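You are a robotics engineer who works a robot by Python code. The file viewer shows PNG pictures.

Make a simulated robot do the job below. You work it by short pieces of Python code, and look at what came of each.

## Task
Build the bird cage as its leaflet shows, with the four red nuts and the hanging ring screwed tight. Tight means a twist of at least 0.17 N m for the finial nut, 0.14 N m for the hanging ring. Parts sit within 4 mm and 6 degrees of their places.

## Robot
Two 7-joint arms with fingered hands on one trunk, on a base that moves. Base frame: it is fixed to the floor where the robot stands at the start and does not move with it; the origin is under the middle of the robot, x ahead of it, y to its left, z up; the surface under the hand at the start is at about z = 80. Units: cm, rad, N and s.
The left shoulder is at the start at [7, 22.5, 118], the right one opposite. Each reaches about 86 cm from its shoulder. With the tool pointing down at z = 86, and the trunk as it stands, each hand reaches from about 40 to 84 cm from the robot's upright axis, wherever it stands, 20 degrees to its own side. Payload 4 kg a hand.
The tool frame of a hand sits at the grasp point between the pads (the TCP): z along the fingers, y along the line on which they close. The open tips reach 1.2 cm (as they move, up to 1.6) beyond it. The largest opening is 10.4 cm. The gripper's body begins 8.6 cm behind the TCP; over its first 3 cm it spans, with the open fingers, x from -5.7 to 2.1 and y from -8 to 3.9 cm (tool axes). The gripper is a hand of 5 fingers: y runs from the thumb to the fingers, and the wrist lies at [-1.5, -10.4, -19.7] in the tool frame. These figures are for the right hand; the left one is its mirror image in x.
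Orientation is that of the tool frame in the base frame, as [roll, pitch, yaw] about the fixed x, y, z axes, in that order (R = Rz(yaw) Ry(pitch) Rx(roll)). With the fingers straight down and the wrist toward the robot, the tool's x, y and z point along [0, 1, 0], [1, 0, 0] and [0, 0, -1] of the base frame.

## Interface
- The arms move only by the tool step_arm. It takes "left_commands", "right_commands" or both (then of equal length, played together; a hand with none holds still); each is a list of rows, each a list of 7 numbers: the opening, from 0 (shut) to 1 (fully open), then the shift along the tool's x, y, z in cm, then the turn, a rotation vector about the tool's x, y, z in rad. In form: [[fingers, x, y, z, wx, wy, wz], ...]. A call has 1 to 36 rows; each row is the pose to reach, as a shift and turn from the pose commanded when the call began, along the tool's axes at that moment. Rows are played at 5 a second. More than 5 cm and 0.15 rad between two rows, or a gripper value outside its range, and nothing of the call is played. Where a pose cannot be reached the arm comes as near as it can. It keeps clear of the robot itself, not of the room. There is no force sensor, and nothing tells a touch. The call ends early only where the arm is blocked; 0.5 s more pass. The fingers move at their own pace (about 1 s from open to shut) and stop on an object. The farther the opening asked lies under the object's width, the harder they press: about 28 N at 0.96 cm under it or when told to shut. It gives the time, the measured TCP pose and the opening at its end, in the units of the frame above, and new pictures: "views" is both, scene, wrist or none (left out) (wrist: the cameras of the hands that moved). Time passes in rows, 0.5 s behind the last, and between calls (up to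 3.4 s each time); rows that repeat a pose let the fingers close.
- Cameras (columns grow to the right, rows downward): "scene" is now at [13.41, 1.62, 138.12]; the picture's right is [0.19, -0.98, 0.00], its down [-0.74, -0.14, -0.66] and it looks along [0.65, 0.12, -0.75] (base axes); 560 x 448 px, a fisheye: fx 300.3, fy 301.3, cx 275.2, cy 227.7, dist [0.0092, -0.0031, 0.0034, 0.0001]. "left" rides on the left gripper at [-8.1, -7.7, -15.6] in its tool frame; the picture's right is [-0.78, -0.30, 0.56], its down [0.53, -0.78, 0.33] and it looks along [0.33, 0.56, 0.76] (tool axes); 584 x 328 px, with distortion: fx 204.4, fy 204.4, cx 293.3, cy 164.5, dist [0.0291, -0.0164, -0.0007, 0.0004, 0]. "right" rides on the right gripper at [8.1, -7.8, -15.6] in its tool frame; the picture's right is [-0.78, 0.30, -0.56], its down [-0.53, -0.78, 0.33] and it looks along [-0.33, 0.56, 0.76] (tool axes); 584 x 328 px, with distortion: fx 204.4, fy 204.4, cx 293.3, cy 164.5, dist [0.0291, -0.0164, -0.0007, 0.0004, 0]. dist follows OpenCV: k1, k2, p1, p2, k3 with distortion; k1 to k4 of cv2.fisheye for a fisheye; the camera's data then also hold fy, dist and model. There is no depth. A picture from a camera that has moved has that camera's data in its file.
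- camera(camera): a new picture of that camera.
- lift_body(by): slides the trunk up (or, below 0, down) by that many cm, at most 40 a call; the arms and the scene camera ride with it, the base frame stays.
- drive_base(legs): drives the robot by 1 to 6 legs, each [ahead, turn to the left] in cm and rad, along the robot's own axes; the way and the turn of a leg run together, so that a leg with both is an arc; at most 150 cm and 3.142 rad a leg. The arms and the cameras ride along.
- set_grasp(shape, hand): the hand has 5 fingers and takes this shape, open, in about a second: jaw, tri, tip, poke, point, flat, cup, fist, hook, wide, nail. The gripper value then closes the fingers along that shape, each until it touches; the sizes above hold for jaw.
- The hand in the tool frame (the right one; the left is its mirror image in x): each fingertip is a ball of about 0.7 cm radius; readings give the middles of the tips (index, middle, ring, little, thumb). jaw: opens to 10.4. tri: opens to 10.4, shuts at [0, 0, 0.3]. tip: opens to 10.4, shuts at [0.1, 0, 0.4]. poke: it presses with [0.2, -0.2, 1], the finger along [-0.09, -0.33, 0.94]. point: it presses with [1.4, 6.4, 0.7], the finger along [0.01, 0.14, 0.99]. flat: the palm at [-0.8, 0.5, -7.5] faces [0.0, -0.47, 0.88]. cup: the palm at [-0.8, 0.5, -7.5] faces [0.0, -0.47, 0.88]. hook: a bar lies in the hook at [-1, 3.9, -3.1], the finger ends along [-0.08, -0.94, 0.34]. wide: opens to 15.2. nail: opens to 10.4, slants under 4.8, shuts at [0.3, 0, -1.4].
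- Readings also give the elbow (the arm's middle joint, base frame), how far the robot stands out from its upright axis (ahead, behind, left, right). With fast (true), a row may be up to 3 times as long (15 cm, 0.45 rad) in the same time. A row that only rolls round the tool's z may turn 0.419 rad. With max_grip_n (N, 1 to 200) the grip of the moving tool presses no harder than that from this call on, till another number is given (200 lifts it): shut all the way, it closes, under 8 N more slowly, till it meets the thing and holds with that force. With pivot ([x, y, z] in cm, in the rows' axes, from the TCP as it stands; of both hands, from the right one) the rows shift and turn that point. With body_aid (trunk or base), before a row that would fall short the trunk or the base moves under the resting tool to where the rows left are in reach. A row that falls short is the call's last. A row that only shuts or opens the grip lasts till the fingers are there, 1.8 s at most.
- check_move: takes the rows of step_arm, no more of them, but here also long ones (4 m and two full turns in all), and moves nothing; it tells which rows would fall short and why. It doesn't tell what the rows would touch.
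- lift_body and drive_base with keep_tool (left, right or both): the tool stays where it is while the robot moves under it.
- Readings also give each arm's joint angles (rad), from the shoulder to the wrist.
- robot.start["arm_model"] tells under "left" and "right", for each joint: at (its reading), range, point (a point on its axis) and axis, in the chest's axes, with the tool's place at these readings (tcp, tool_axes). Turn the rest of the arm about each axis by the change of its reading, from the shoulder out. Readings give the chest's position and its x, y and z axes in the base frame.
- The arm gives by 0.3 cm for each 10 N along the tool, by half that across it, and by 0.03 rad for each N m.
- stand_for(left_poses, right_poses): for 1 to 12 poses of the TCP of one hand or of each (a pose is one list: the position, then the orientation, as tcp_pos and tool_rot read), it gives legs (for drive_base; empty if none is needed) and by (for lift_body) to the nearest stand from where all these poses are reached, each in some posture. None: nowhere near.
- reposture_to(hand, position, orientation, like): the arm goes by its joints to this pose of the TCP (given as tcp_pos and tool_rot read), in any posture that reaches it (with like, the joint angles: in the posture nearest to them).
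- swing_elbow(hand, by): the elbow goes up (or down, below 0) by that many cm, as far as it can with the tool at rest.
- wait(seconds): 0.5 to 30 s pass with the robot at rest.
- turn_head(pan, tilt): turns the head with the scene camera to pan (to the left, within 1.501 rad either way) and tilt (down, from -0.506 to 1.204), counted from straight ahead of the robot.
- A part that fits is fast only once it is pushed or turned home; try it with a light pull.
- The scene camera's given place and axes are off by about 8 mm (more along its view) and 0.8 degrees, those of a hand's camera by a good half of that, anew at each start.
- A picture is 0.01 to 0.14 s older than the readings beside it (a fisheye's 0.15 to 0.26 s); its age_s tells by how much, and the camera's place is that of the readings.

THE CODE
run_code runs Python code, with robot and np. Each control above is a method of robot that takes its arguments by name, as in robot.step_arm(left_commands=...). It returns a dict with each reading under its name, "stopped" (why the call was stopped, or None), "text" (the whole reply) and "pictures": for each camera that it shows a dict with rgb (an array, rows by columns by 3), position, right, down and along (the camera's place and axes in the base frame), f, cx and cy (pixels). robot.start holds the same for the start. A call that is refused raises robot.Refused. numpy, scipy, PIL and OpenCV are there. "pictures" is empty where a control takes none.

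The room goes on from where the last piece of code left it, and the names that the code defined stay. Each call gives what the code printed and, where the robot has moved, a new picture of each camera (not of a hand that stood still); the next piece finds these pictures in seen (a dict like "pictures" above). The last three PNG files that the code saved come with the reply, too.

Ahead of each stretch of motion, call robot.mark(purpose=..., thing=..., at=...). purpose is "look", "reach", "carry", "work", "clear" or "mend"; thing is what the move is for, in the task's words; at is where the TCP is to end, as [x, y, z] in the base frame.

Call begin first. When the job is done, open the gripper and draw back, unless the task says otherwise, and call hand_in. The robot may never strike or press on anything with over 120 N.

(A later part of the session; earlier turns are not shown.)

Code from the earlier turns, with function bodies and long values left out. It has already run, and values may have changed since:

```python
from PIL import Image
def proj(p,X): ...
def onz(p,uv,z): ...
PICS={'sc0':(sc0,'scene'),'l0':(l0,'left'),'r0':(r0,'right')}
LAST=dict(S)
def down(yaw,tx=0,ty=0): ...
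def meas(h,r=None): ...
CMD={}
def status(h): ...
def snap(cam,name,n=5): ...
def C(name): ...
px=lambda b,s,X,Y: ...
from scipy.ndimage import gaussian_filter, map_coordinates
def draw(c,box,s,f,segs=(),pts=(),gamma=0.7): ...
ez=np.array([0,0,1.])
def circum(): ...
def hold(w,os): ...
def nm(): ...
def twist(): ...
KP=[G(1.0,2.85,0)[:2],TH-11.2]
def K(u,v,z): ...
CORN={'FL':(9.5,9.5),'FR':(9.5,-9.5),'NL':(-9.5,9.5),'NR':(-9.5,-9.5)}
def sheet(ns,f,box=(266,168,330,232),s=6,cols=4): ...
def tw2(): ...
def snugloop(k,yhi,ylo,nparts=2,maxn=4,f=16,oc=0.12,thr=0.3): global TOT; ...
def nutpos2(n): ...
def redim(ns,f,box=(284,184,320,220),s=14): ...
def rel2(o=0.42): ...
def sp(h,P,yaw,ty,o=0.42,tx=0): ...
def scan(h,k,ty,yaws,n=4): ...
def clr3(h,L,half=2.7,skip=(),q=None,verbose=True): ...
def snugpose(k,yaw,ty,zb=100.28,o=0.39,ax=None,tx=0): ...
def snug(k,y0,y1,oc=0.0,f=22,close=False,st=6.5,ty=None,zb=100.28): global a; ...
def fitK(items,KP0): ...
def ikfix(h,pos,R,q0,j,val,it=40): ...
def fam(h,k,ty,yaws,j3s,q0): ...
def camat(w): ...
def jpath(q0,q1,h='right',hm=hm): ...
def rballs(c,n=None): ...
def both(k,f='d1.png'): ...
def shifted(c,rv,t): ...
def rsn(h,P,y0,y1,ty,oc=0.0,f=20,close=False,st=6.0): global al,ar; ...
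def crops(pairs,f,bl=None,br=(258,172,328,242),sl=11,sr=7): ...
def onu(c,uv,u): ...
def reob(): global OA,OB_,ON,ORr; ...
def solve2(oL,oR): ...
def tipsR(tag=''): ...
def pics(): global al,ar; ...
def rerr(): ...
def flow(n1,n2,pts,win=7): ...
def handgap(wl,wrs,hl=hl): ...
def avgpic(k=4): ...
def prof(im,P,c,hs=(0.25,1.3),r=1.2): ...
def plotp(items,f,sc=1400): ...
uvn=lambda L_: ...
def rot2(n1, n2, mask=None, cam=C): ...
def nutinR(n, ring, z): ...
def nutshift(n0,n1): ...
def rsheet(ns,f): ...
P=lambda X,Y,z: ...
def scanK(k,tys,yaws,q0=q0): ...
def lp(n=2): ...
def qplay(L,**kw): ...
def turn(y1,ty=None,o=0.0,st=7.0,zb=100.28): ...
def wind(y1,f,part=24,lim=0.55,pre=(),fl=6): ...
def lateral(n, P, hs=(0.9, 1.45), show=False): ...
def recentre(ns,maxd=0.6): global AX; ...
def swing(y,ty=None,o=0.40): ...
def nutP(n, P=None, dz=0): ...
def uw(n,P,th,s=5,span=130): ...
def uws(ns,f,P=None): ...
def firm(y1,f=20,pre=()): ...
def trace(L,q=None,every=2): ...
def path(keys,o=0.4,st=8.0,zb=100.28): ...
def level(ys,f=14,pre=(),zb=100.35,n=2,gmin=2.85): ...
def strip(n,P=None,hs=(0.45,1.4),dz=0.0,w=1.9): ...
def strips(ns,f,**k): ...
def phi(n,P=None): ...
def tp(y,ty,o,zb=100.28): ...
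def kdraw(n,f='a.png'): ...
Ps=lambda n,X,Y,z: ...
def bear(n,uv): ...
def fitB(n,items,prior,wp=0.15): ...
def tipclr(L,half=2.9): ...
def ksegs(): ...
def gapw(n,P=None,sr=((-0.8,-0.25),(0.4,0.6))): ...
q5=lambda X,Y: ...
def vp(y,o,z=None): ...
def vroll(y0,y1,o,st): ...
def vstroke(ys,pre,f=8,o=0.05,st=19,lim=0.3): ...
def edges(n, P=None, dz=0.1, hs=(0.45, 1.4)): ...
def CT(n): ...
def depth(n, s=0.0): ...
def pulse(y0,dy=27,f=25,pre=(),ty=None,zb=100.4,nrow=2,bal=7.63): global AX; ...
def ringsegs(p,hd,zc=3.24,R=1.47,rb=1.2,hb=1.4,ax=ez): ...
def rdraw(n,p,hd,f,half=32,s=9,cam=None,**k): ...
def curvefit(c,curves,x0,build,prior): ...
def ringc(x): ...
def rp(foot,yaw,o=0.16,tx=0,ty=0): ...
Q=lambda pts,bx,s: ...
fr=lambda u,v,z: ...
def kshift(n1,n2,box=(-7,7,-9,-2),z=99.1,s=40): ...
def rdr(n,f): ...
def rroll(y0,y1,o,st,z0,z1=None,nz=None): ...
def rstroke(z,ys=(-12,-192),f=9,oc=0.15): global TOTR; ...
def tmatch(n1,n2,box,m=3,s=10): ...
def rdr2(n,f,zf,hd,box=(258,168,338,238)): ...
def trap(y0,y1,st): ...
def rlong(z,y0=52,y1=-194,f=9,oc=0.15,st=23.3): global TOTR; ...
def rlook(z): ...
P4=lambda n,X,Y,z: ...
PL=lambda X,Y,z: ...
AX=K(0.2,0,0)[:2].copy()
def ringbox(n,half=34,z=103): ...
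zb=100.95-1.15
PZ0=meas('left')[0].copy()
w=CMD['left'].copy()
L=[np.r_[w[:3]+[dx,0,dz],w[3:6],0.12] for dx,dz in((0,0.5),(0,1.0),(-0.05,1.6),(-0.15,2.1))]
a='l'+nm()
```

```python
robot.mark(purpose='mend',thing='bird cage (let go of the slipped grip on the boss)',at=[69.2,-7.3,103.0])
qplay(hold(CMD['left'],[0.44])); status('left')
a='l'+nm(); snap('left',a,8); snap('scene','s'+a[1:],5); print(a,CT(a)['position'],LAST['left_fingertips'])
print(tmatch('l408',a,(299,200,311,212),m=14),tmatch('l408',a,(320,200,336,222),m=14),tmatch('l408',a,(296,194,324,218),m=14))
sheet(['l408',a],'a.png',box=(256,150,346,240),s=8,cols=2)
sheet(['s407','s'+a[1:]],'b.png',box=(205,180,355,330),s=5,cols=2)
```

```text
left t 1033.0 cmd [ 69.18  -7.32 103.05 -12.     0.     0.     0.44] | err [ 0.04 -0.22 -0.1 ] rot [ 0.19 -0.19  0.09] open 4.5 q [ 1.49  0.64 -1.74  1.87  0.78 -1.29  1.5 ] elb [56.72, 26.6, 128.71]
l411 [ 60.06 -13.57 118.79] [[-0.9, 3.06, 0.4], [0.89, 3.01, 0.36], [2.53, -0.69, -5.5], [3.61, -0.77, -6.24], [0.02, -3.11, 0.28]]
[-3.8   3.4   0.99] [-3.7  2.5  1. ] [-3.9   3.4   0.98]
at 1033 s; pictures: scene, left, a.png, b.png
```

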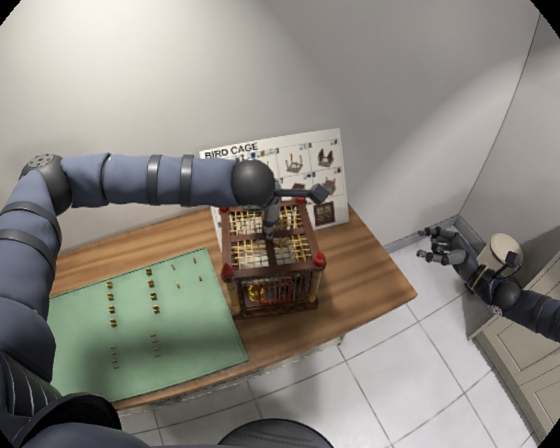

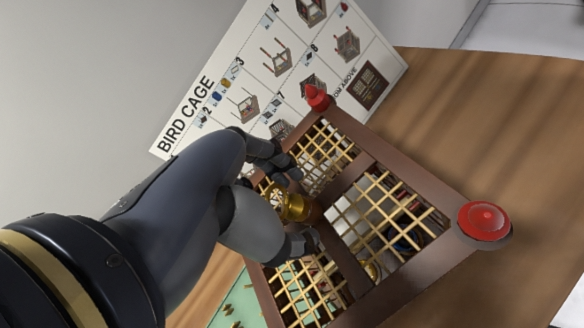

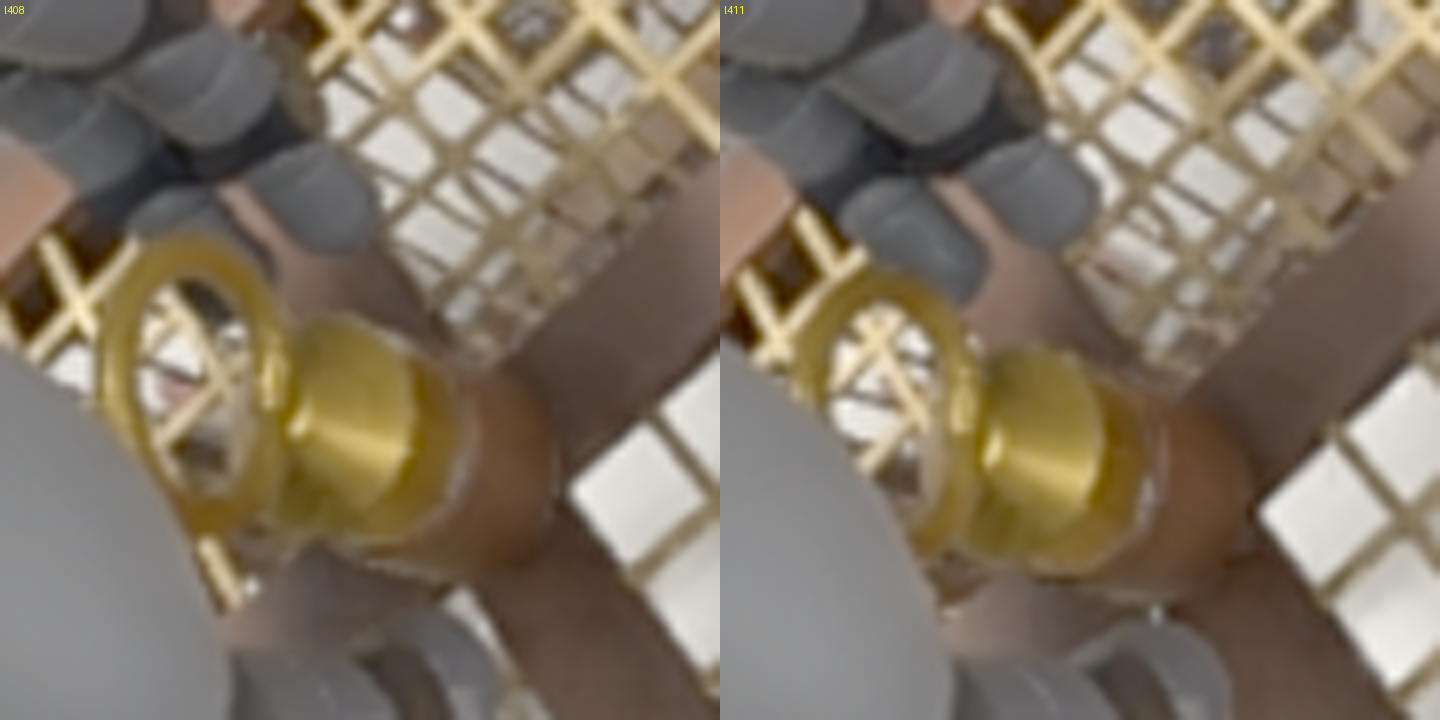

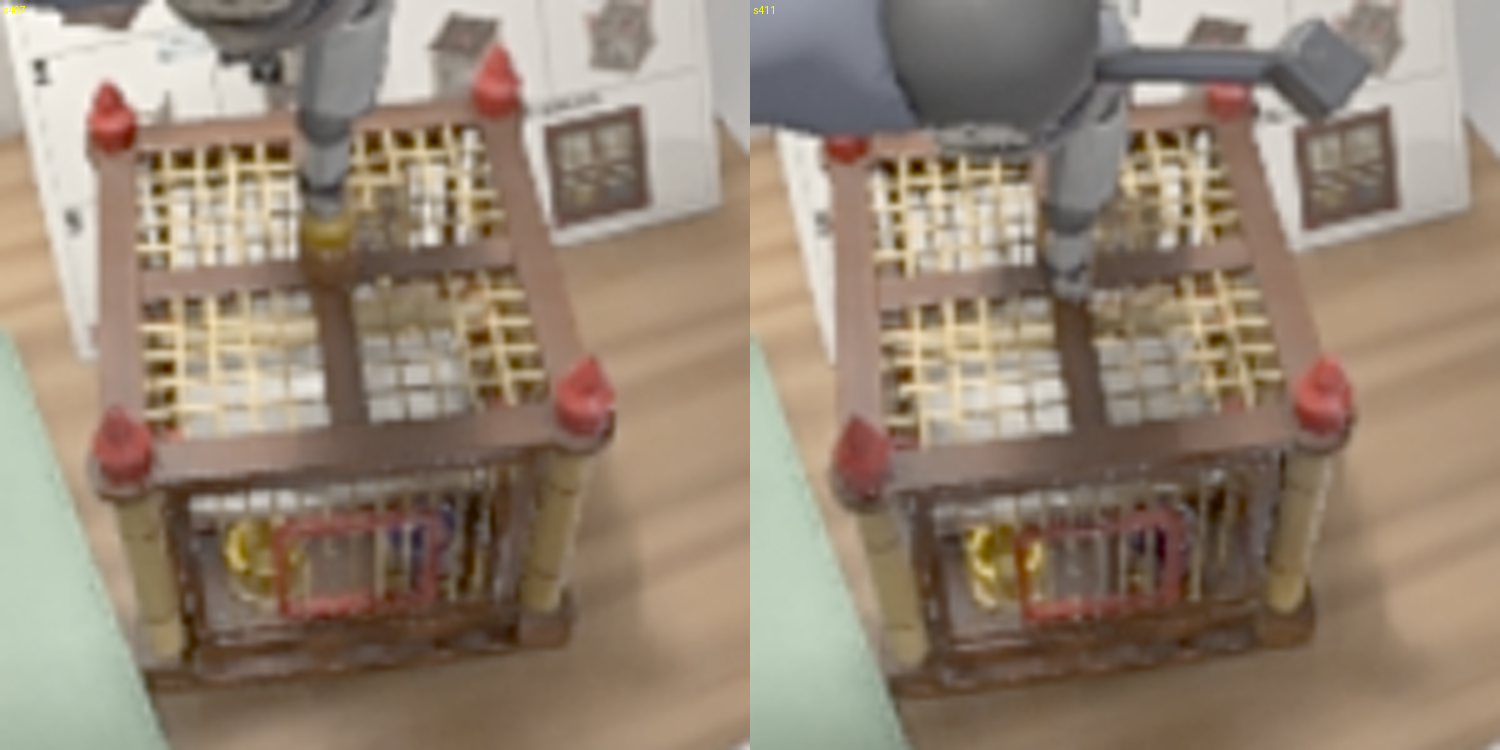

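```python
def shiftw(n1,n2,box,z,m=14):
    d=tmatch(n1,n2,box,m=m); p=np.array([(box[0]+box[2])/2,(box[1]+box[3])/2])
    return (onz(CT(n2),p+d[:2],z)-onz(CT(n1),p,z)).round(2),(onz(C(n2),p+d[:2],z)-onz(C(n1),p,z)).round(2),d
print(shiftw('l408','l411',(299,200,311,212),102.8)); print(shiftw('l408','l411',(320,200,336,222),99.3)); print(shiftw('l408','l411',(470,196,528,245),100.8,20)); print(shiftw('l408','l411',(305,74,338,108),101,20))
```

```text
(array([-0.07,  0.54,  0.  ]), array([0.23, 0.51, 0.  ]), array([-3.8 ,  3.4 ,  0.99]))
(array([-0.03,  0.51,  0.  ]), array([0.25, 0.47, 0.  ]), array([-3.7,  2.5,  1. ]))
(array([0.28, 0.4 , 0.  ]), array([0.48, 0.3 , 0.  ]), array([-13.3 ,  -1.2 ,   0.88]))
(array([0.01, 0.32, 0.  ]), array([0.4, 0.2, 0. ]), array([-2.1 ,  2.2 ,  0.78]))
at 1033 s; pictures: none, as the robot has not moved
```

```python
AX=np.array([69.43,-6.81]); KP[0]=AX.copy(); KP[1]=1.2
def goldmap(n):
    im=PICS[n][0]['rgb'].astype(float); r,g,b=im[...,0],im[...,1],im[...,2]
    return (g-b)/(r+g+b+20)
def loopscore(n,ax,zc,hd,ang=np.linspace(-40,220,40),R=1.47,c=None):
    G_=goldmap(n); t=np.radians(ang); u=np.array([np.cos(np.radians(hd)),np.sin(np.radians(hd)),0])
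    X=np.r_[ax,zc]+R*(np.cos(t)[:,None]*u+np.sin(t)[:,None]*ez); uv=proj(CT(n) if c is None else c,X)
    return map_coordinates(G_,[uv[:,1],uv[:,0]],order=1).mean()
for n,ax in (('l408',np.array([69.47,-7.33])),('l407',np.array([69.47,-7.33])),('l411',AX),('l398',None)):
    if ax is None: continue
    best=max((loopscore(n,ax,zc,hd),zc,hd) for zc in np.arange(104.5,105.6,0.04) for hd in np.arange(130,175,1.5)); print(n,np.round(best,2))
rdr2('l411','a.png',101.75,151,box=(262,168,342,238))
```

```text
l408 [  0.23 105.02 152.5 ]
l407 [  0.21 105.1  148.  ]
l411 [  0.19 104.9  163.  ]
at 1033 s; pictures: a.png
```

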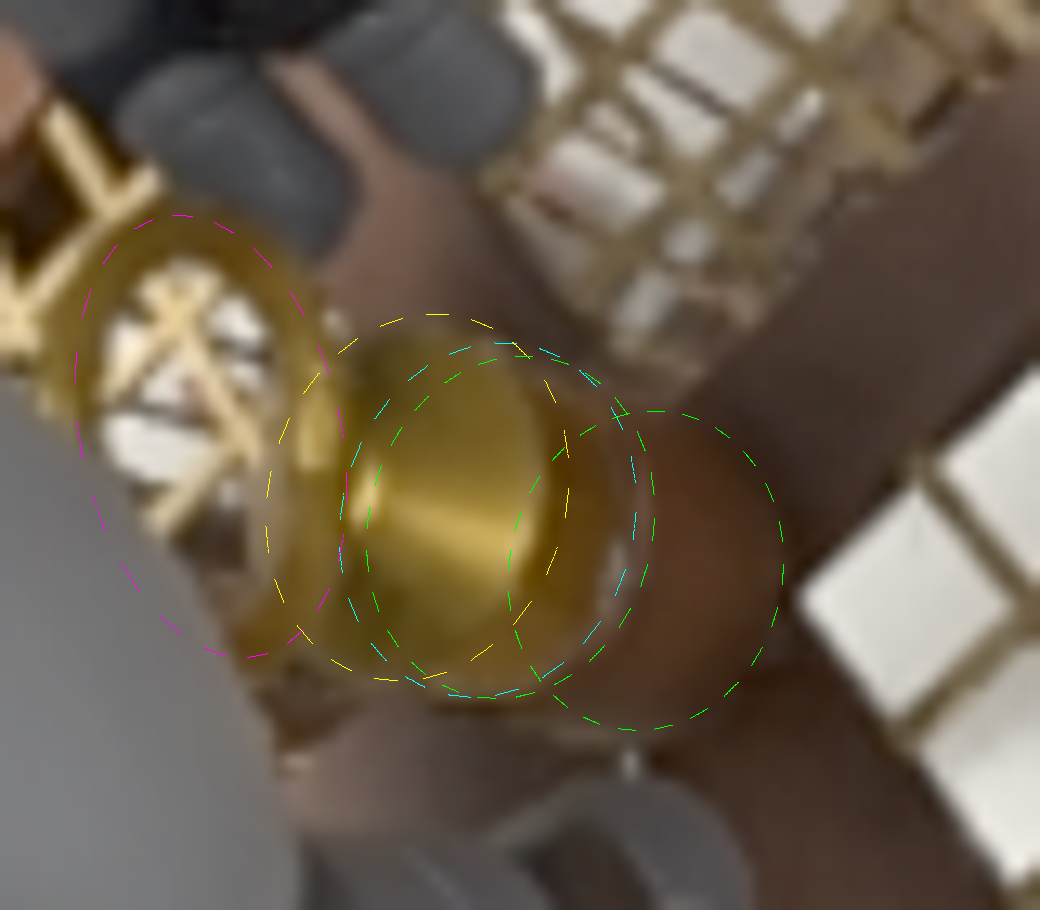

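```python
LIN=np.array([0.0,-0.06,0.0])
def lg(yaw,z=106.0,o=0.42,ax=None): 
    ax=AX if ax is None else np.array(ax); return np.r_[np.r_[ax[:2],z]-down(yaw)@LIN,yaw,0,0,o]
ys=np.r_[-14,-20,trap(-20,-119,21)]; zs=np.interp(np.arange(len(ys)),[0,1,len(ys)-1],[104.3,105.6,106.0])
L=[lg(y,z,0.44) for y,z in zip(ys,zs)]
print(np.round(L,2))
robot.mark(purpose='mend',thing='hanging ring (take the cage by its loop)',at=[float(v) for v in L[-1][:3]])
qplay(L); status('left')
a='l'+nm(); snap('left',a,8); snap('scene','s'+a[1:],3); print(a,LAST['left_fingertips'])
best=max((loopscore(a,AX,zc,hd),zc,hd) for zc in np.arange(104.5,105.6,0.04) for hd in np.arange(130,175,1.5)); print(np.round(best,2))
rdr2(a,'a.png',101.72,151,box=(276,172,356,242))
```

```text
[[  69.49   -6.82  104.3   -14.      0.      0.      0.44]
 [  69.49   -6.83  105.6   -20.      0.      0.      0.44]
 [  69.48   -6.84  105.67  -30.68    0.      0.      0.44]
 [  69.47   -6.86  105.73  -50.09    0.      0.      0.44]
 [  69.45   -6.87  105.8   -69.5     0.      0.      0.44]
 [  69.43   -6.87  105.87  -88.91    0.      0.      0.44]
 [  69.41   -6.87  105.93 -108.32    0.      0.      0.44]
 [  69.4    -6.86  106.   -119.      0.      0.      0.44]]
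left t 1035.3 cmd [  69.4    -6.86  106.   -119.      0.      0.      0.44] | err [-0.   -0.11 -0.14] rot [-0.13  0.07 -0.22] open 4.5 q [ 1.43  0.62 -1.5   1.3   2.06 -1.26 -1.21] elb [56.66, 25.99, 126.77]
l412 [[-0.9, 3.06, 0.4], [0.89, 3.01, 0.36], [2.53, -0.69, -5.5], [3.61, -0.77, -6.24], [0.02, -3.11, 0.28]]
[  0.23 104.7  142.  ]
at 1035 s; pictures: scene, left, a.png
```

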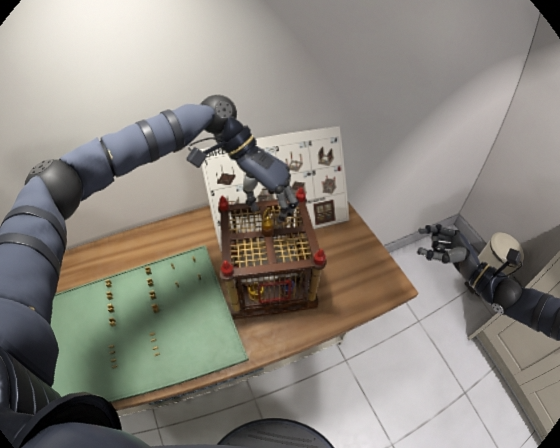

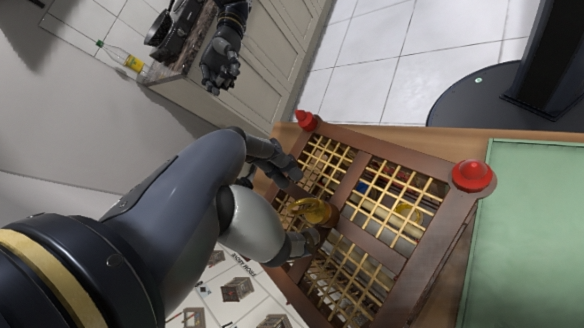

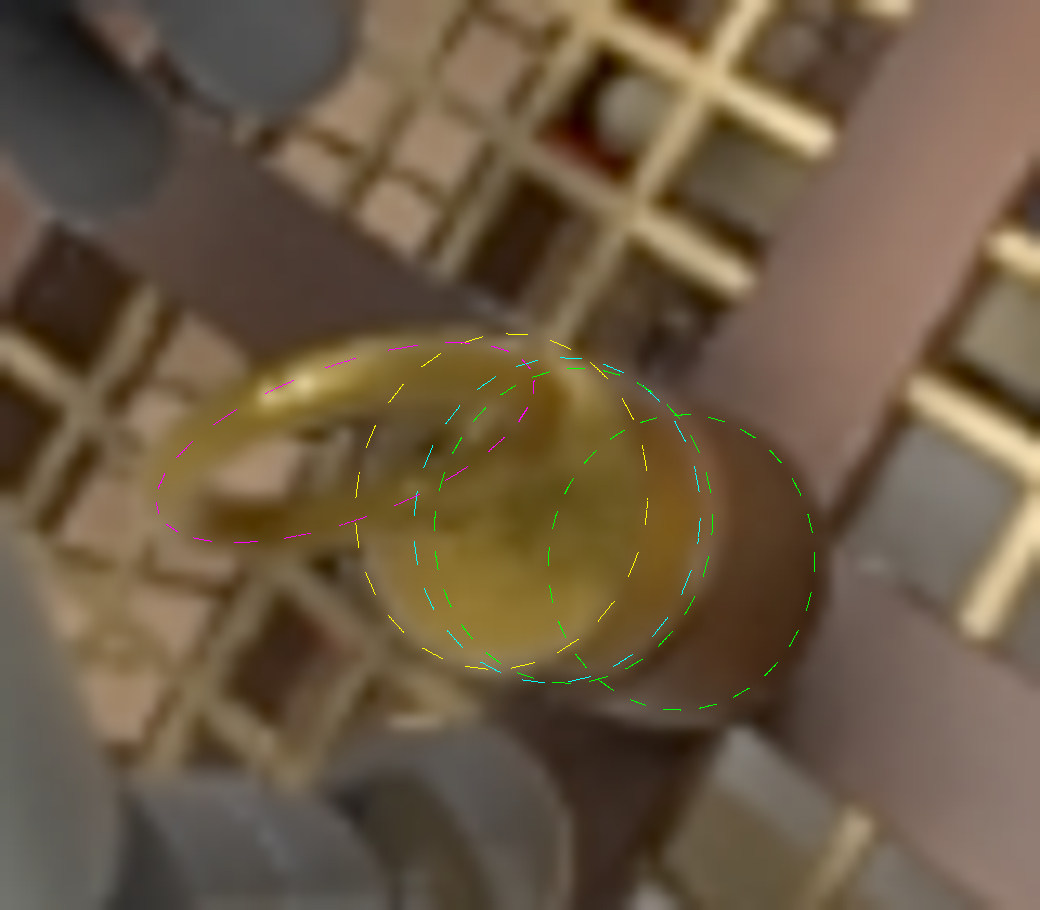

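```python
L=[lg(-120,105.85,0.25),lg(-120,105.85,0.0),lg(-120,105.85,0.0)]
qplay(L,max_grip_n=16); status('left')
a='l'+nm(); snap('left',a,5); snap('scene','s'+a[1:],3); print(a,LAST['left_fingertips'])
print(shiftw('l412',a,(325,205,345,228),99.3),shiftw('l412',a,(452,155,498,195),100.8,10))
sheet(['l412',a],'a.png',box=(266,160,356,250),s=8,cols=2)
sheet(['s412','s'+a[1:]],'b.png',box=(235,170,315,250),s=9,cols=2)
```

```text
left t 1037.6 cmd [  69.4    -6.86  105.85 -120.      0.      0.      0.  ] | err [-0.01 -0.2  -0.13] rot [0.19 0.03 0.03] open 0.0 q [ 1.43  0.61 -1.5   1.29  2.06 -1.27 -1.22] elb [56.8, 25.84, 126.62]
l413 [[-0.89, 0.18, 0.28], [0.87, 0.48, 0.41], [2.51, -0.71, -5.8], [3.63, -0.84, -6.37], [0.04, -0.65, 0.22]]
(array([0.05, 0.03, 0.  ]), array([-0.08, -0.16,  0.  ]), array([-0.5 ,  0.2 ,  0.95])) (array([0.05, 0.12, 0.  ]), array([-0.08, -0.08,  0.  ]), array([ 0.2 , -2.1 ,  0.98]))
at 1038 s; pictures: scene, left, a.png, b.png
```

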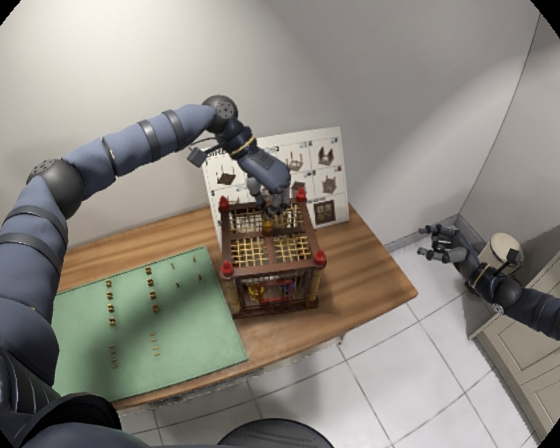

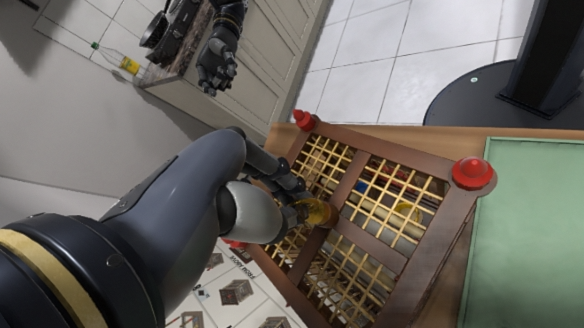

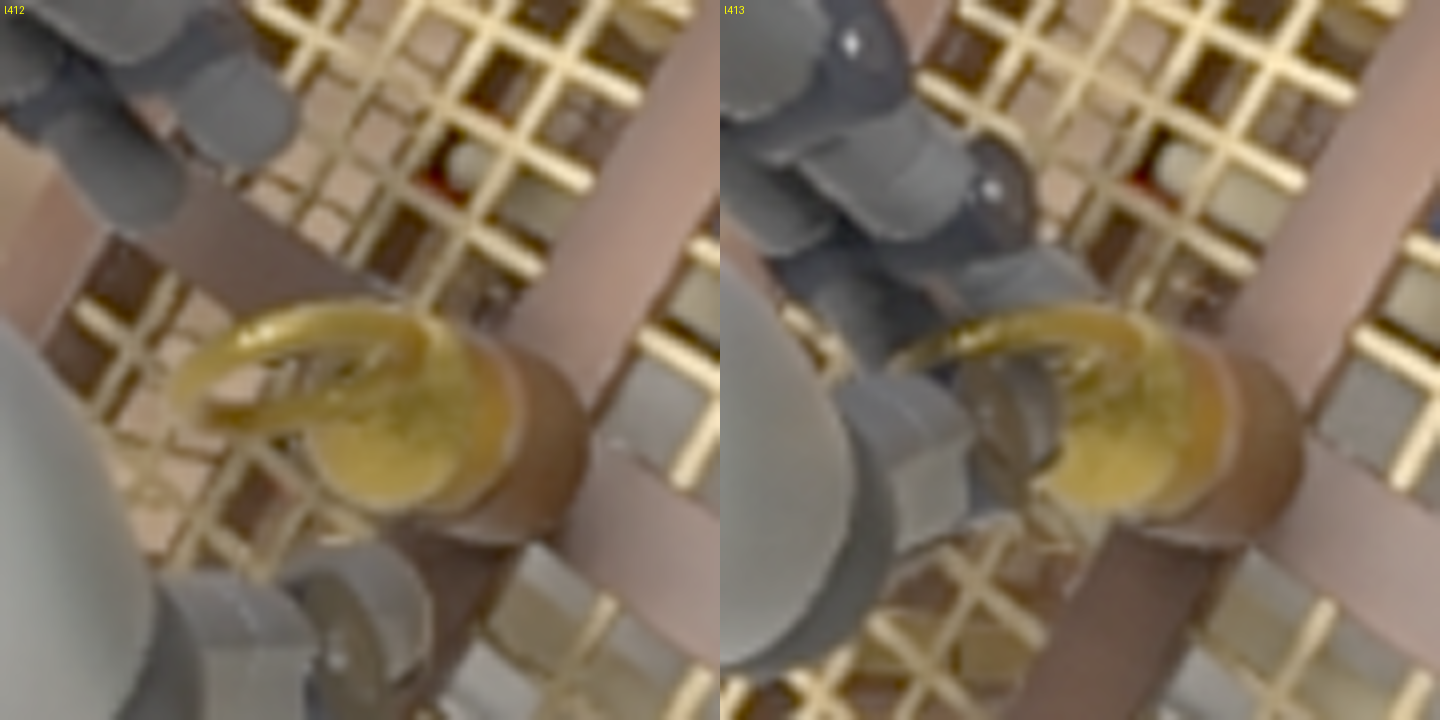

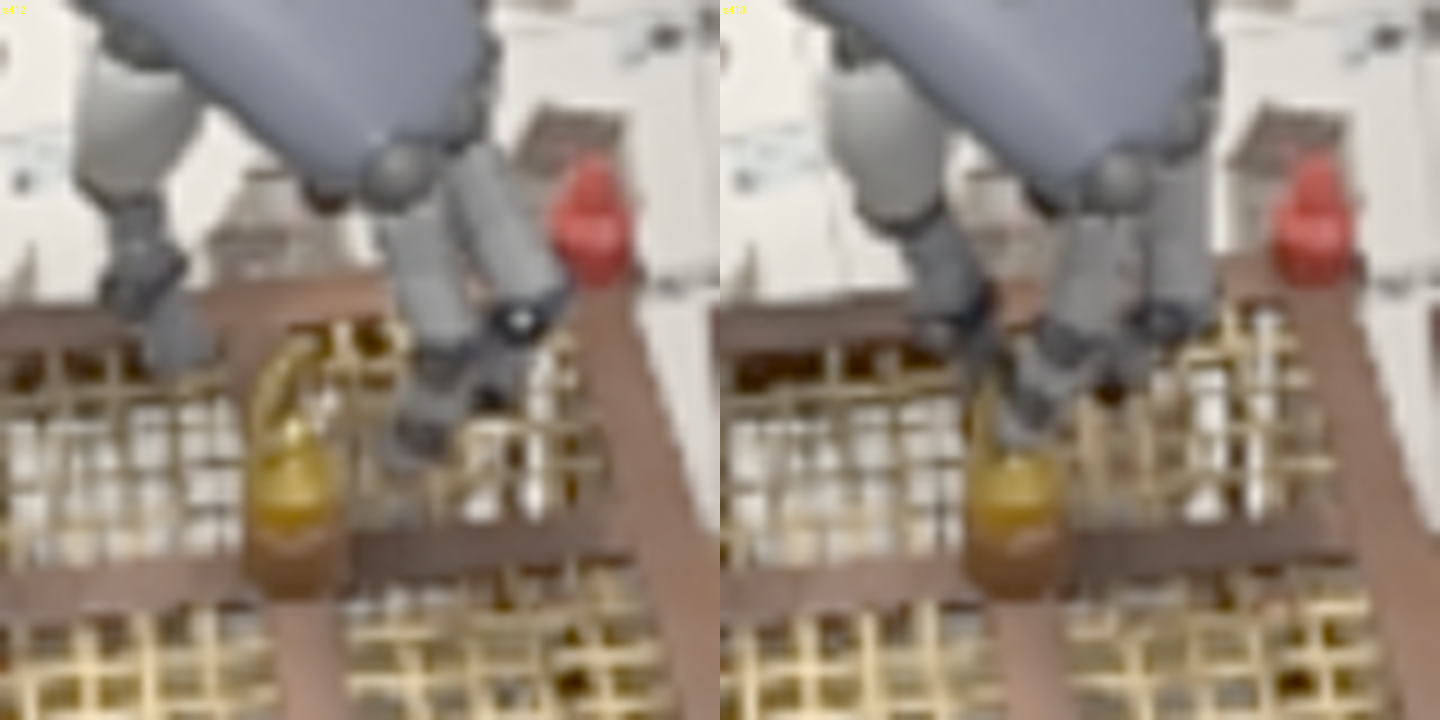

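```python
robot.mark(purpose='mend',thing='bird cage (lift it by its ring and set it back where it stood)',at=[64.3,-11.8,106.0])
w=CMD['left'].copy()
L=[np.r_[w[:3]+[dx,0,dz],w[3:6],0.0] for dx,dz in((0,0.4),(0,0.8),(0,1.3),(-0.05,1.8),(-0.15,2.2))]
qplay(L,max_grip_n=22); status('left')
a='l'+nm(); snap('left',a,3); snap('scene','s'+a[1:],3); print(a,LAST['left_fingertips'])
print(tmatch('l413',a,(325,205,345,228),m=12),tmatch('l413',a,(452,155,498,195),m=25),tmatch('l413',a,(292,106,320,134),m=20))
sheet(['l413',a],'a.png',box=(266,160,356,250),s=8,cols=2)
sheet(['s413','s'+a[1:]],'b.png',box=(205,180,355,330),s=5,cols=2)
```

```text
left t 1039.8 cmd [  69.25   -6.86  108.05 -120.      0.      0.      0.  ] | err [ 0.07 -0.06 -0.06] rot [0.14 0.18 0.03] open 0.0 q [ 1.46  0.62 -1.48  1.32  2.07 -1.3  -1.18] elb [57.08, 26.42, 127.9]
l414 [[-0.37, 0.13, 0.37], [0.84, 0.32, 0.42], [2.51, -0.33, -6.61], [3.68, -0.51, -7.06], [0.05, -0.61, 0.21]]
[-0.9   0.9   0.83] [-16.1  -20.     0.76] [-9.3  11.    0.89]
at 1043 s; pictures: scene, left, a.png, b.png
```

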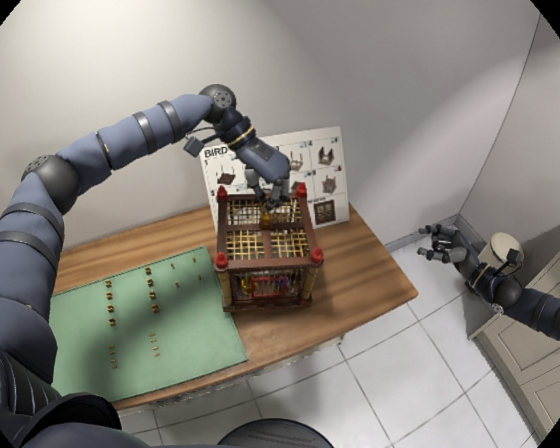

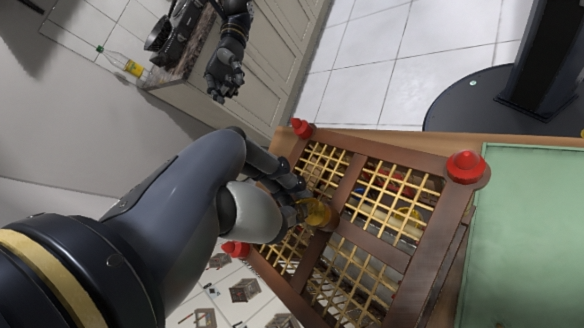

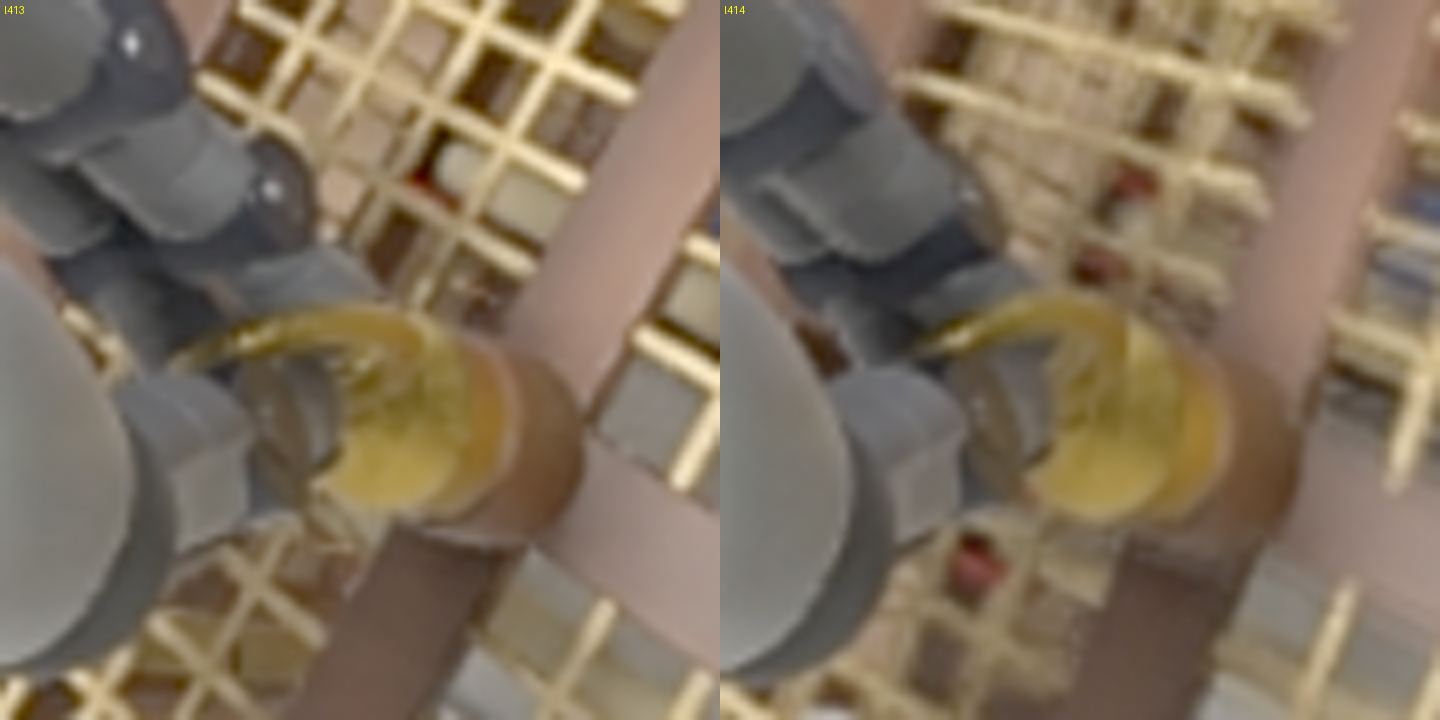

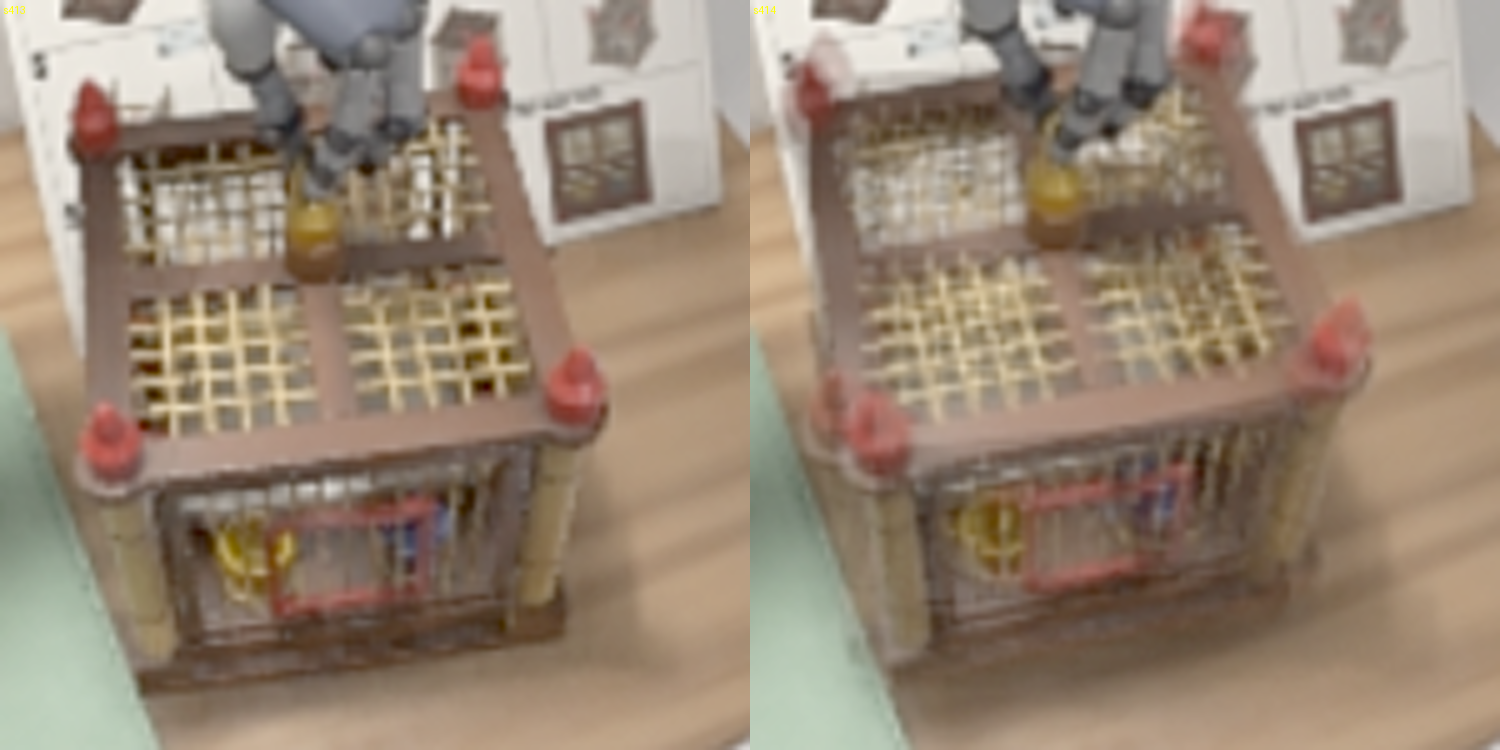

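```python
a='l'+nm(); snap('left',a,3); snap('scene','s'+a[1:],3); print(a)
draw(C('s'+a[1:]),(205,170,365,330),6,'a.png',[],[],gamma=0.8)
Image.fromarray((255*(C(a)['rgb']/255.)**0.7).astype(np.uint8)).resize((1168,656),Image.BICUBIC).save('b.png')
```

```text
l415
at 1048 s; pictures: a.png, b.png
```

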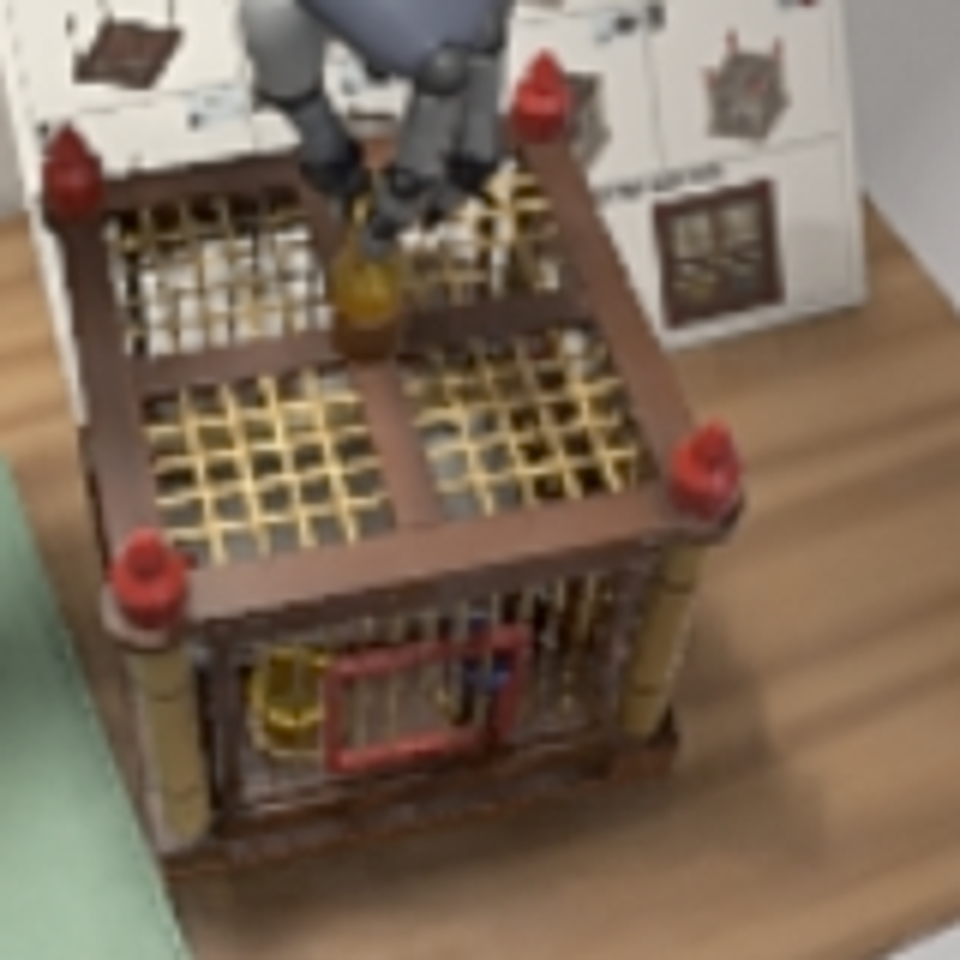

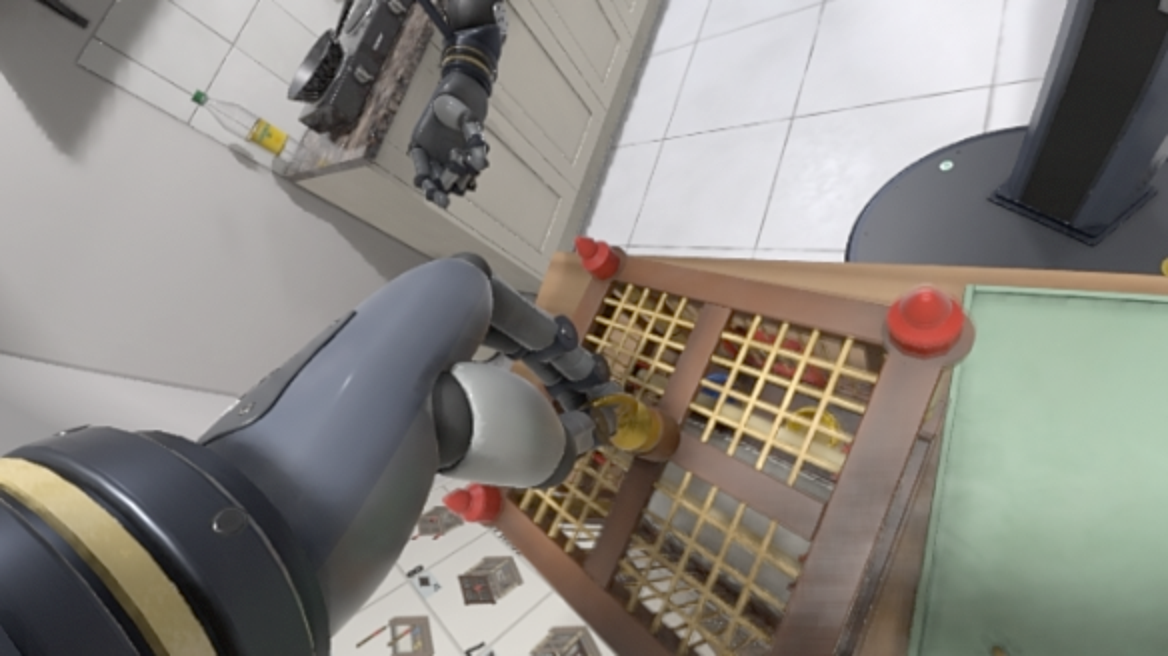

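```python
c=C('s415'); P={k:onz(c,px((205,170),6,*v),105.2) for k,v in dict(FL=(68,125),FR=(545,52),NL=(147,533),NR=(718,425)).items()}
print(P); old=[KP[0].copy(),KP[1]]; x=fitK([(CORN[k],P[k],1) for k in P],[69,-7,9]); KP[0],KP[1]=old
c=C('s407')
for nme,p in dict(edgeR=(835,590),edgeM=(500,735),edgeL=(240,820),matFR=(413,492),matNR=(500,717),leafL=(445,502),leafR=(697,443)).items(): print(nme,onz(c,np.array(p)/2-0.25,80).round(1))
print('base corners',onz(C('s415'),px((205,170),6,168,880),82).round(1),onz(C('s415'),px((205,170),6,672,778),82).round(1), 'before',onz(C('s413'),px((205,180),5,143,695),80).round(1),onz(C('s413'),px((205,180),5,565,637),80).round(1))
```

```text
{'FL': array([ 78.34,   4.17, 105.2 ]), 'FR': array([ 80.55, -14.59, 105.2 ]), 'NL': array([ 58.82,   1.16, 105.2 ]), 'NR': array([ 61.14, -17.27, 105.2 ])}
[69.71 -6.63  7.65] [-0.47 -0.12 -0.16 -0.19  0.21  0.36  0.42 -0.04]
edgeR [ 58.6 -47.9  80. ]
edgeM [45.3  0.1 80. ]
edgeL [34.7 32.3 80. ]
matFR [83.2 11.1 80. ]
matNR [47.6 -0.1 80. ]
leafL [80.8  6.1 80. ]
leafR [ 88.5 -34.6  80. ]
base corners [58.1  3.3 82. ] [ 60.6 -18.2  82. ] before [58.3  3.4 80. ] [ 59.3 -18.5  80. ]
at 1048 s; pictures: none, as the robot has not moved
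```

```python
TG=np.array([64.9,-11.7]); w=CMD['left'].copy(); e_=lg(-106,108.05,0,TG); n=14; L=[]
for i in range(1,n+1):
    t=i/n; s=t-np.sin(2*np.pi*t)/(2*np.pi); p=w+(e_-w)*s; p[2]=108.05-0.5*max(0,(t-0.7)/0.3)**2; L.append(p)
for z in (107.2,106.85,106.5,106.2,105.95,105.8): L.append(lg(-106,z,0,TG))
qplay(L); status('left'); AX=TG.copy()
a='l'+nm(); snap('left',a,2); snap('scene','s'+a[1:],3); print(a,LAST['left_fingertips'])
draw(C('s'+a[1:]),(215,180,385,350),6,'a.png',[],[],gamma=0.8)
sheet(['l413',a],'b.png',box=(266,160,356,250),s=8,cols=2)
```

```text
left t 1052.3 cmd [  64.88  -11.76  105.8  -106.      0.      0.      0.  ] | err [ 0.06 -0.11  0.05] rot [ 0.25  0.11 -0.16] open 0.0 q [ 1.44  0.62 -1.54  1.55  1.89 -1.02 -0.76] elb [56.98, 26.15, 127.3]
l416 [[-0.75, 0.27, 0.45], [0.79, 0.36, 0.42], [2.51, -0.33, -6.61], [3.68, -0.51, -7.06], [0.05, -0.61, 0.21]]
at 1052 s; pictures: scene, left, a.png, b.png
```

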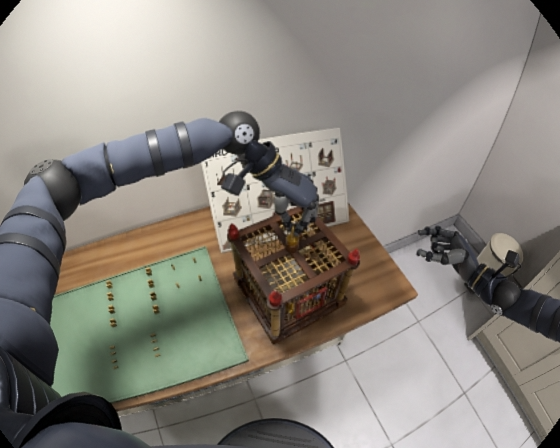

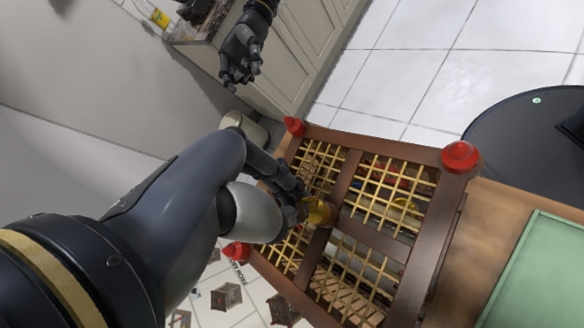

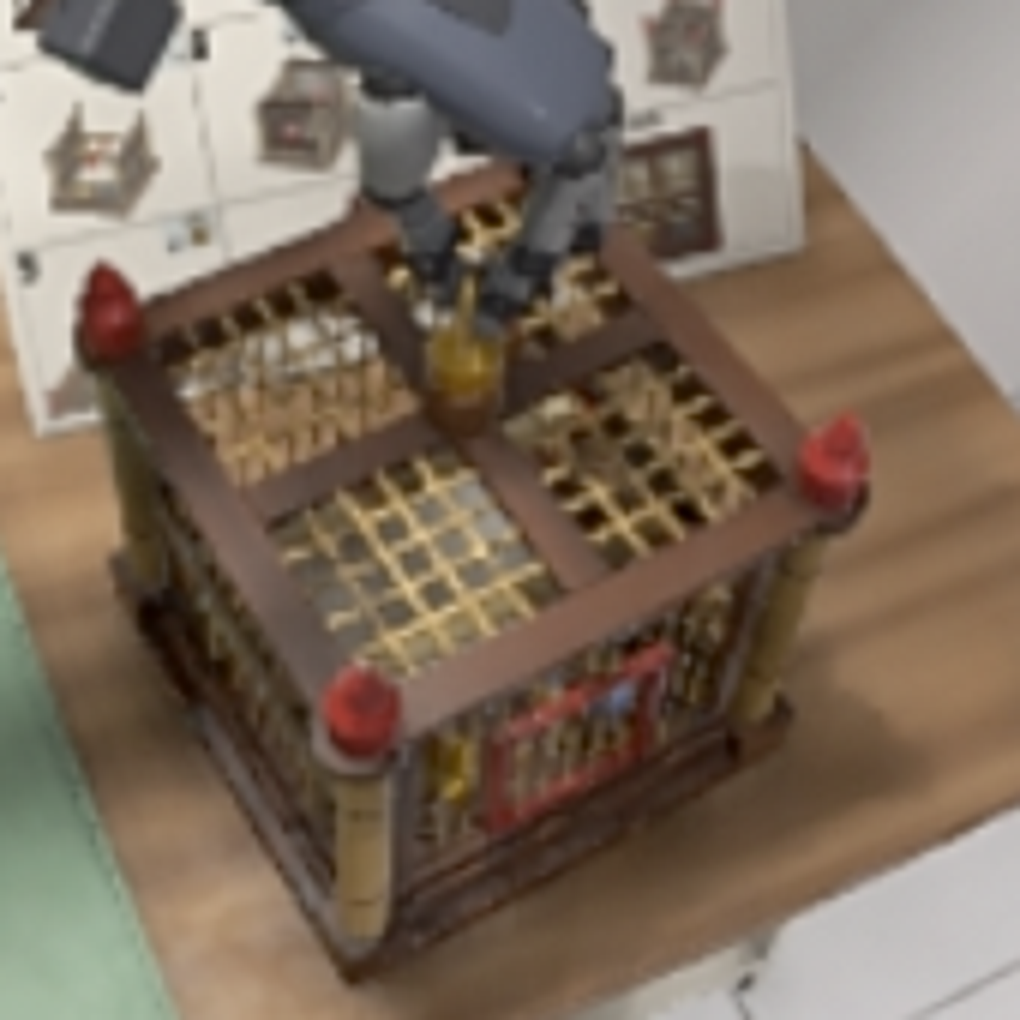

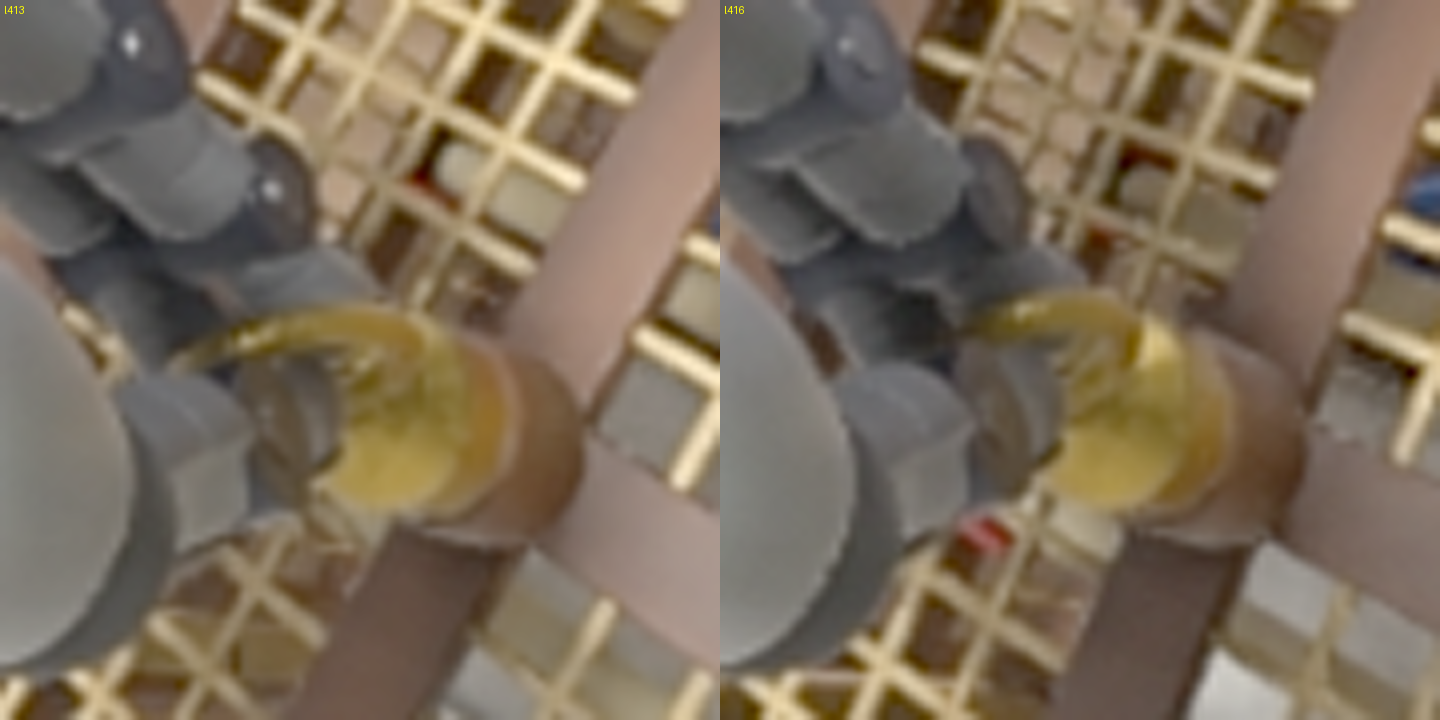

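```python
c=C('s416'); P={k:onz(c,px((215,180),6,*v),103.25) for k,v in dict(FL=(103,262),NL=(360,665),NR=(848,413)).items()}
x=fitK([(CORN[k],P[k],1) for k in P],[65,-12,22]); KS=x.copy(); KP[0]=AX.copy(); KP[1]=x[2]
def cageturn(s1,s2):
    out=[]
    for k in ('FL','NL','NR'):
        uv=proj(C(s1),K(*CORN[k],101.2)[None])[0]; b=tuple(int(round(v)) for v in (uv[0]-9,uv[1]-10,uv[0]+9,uv[1]+9)); d=tmatch(s1,s2,b,m=14); p=np.array([(b[0]+b[2])/2,(b[1]+b[3])/2])
        if d[2]>0.85: out.append((K(*CORN[k],0)[:2]-KP[0],(onz(C(s2),p+d[:2],101.2)-onz(C(s1),p,101.2))[:2]))
    if len(out)<2: return len(out),out
    A=np.concatenate([[[1,0,-r[1]],[0,1,r[0]]] for r,_ in out]); b=np.concatenate([d for _,d in out]); s=np.linalg.lstsq(A,b,rcond=None)[0]
    return len(out),s[:2].round(2),round(float(np.degrees(s[2])),1)
LG=['l416']
def part(y1,z=105.85,st=15,f=16,o=0.0,pre=()):
    y0=(pre[-1][3] if len(pre) else CMD['left'][3])
    qplay(list(pre)+[lg(y,z,o) for y in trap(y0,y1,st)],max_grip_n=f)
    a='l'+nm(); snap('left',a,3); snap('scene','s'+a[1:],2); T=np.array(LAST['left_fingertips'])[[0,1,4]]
    print(a,'t',LAST['time_s'],'yaw',y1,T.tolist(),'cage',cageturn('s'+LG[-1][1:],'s'+a[1:])); LG.append(a); return a
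robot.mark(purpose='work',thing='hanging ring (screw it down by its loop)',at=[float(AX[0]),float(AX[1]),105.9])
a=part(-151,105.9,12)
sheet(LG[-2:],'a.png',box=(266,160,356,250),s=8,cols=2)
sheet(['s'+n[1:] for n in LG[-2:]],'b.png',box=(215,180,385,350),s=4,cols=2)
```

```text
[ 65.11 -11.6   23.6 ] [ 0.07  0.08 -0.02 -0.07 -0.05 -0.02]
l417 t 1054.0 yaw -151 [[-0.8, 0.57, 0.5], [0.89, -0.05, 0.34], [-0.56, -0.79, 0.38]] cage (1, [(array([ 4.9 , 12.51]), array([ 3.43, -2.35]))])
at 1054 s; pictures: scene, left, a.png, b.png
```

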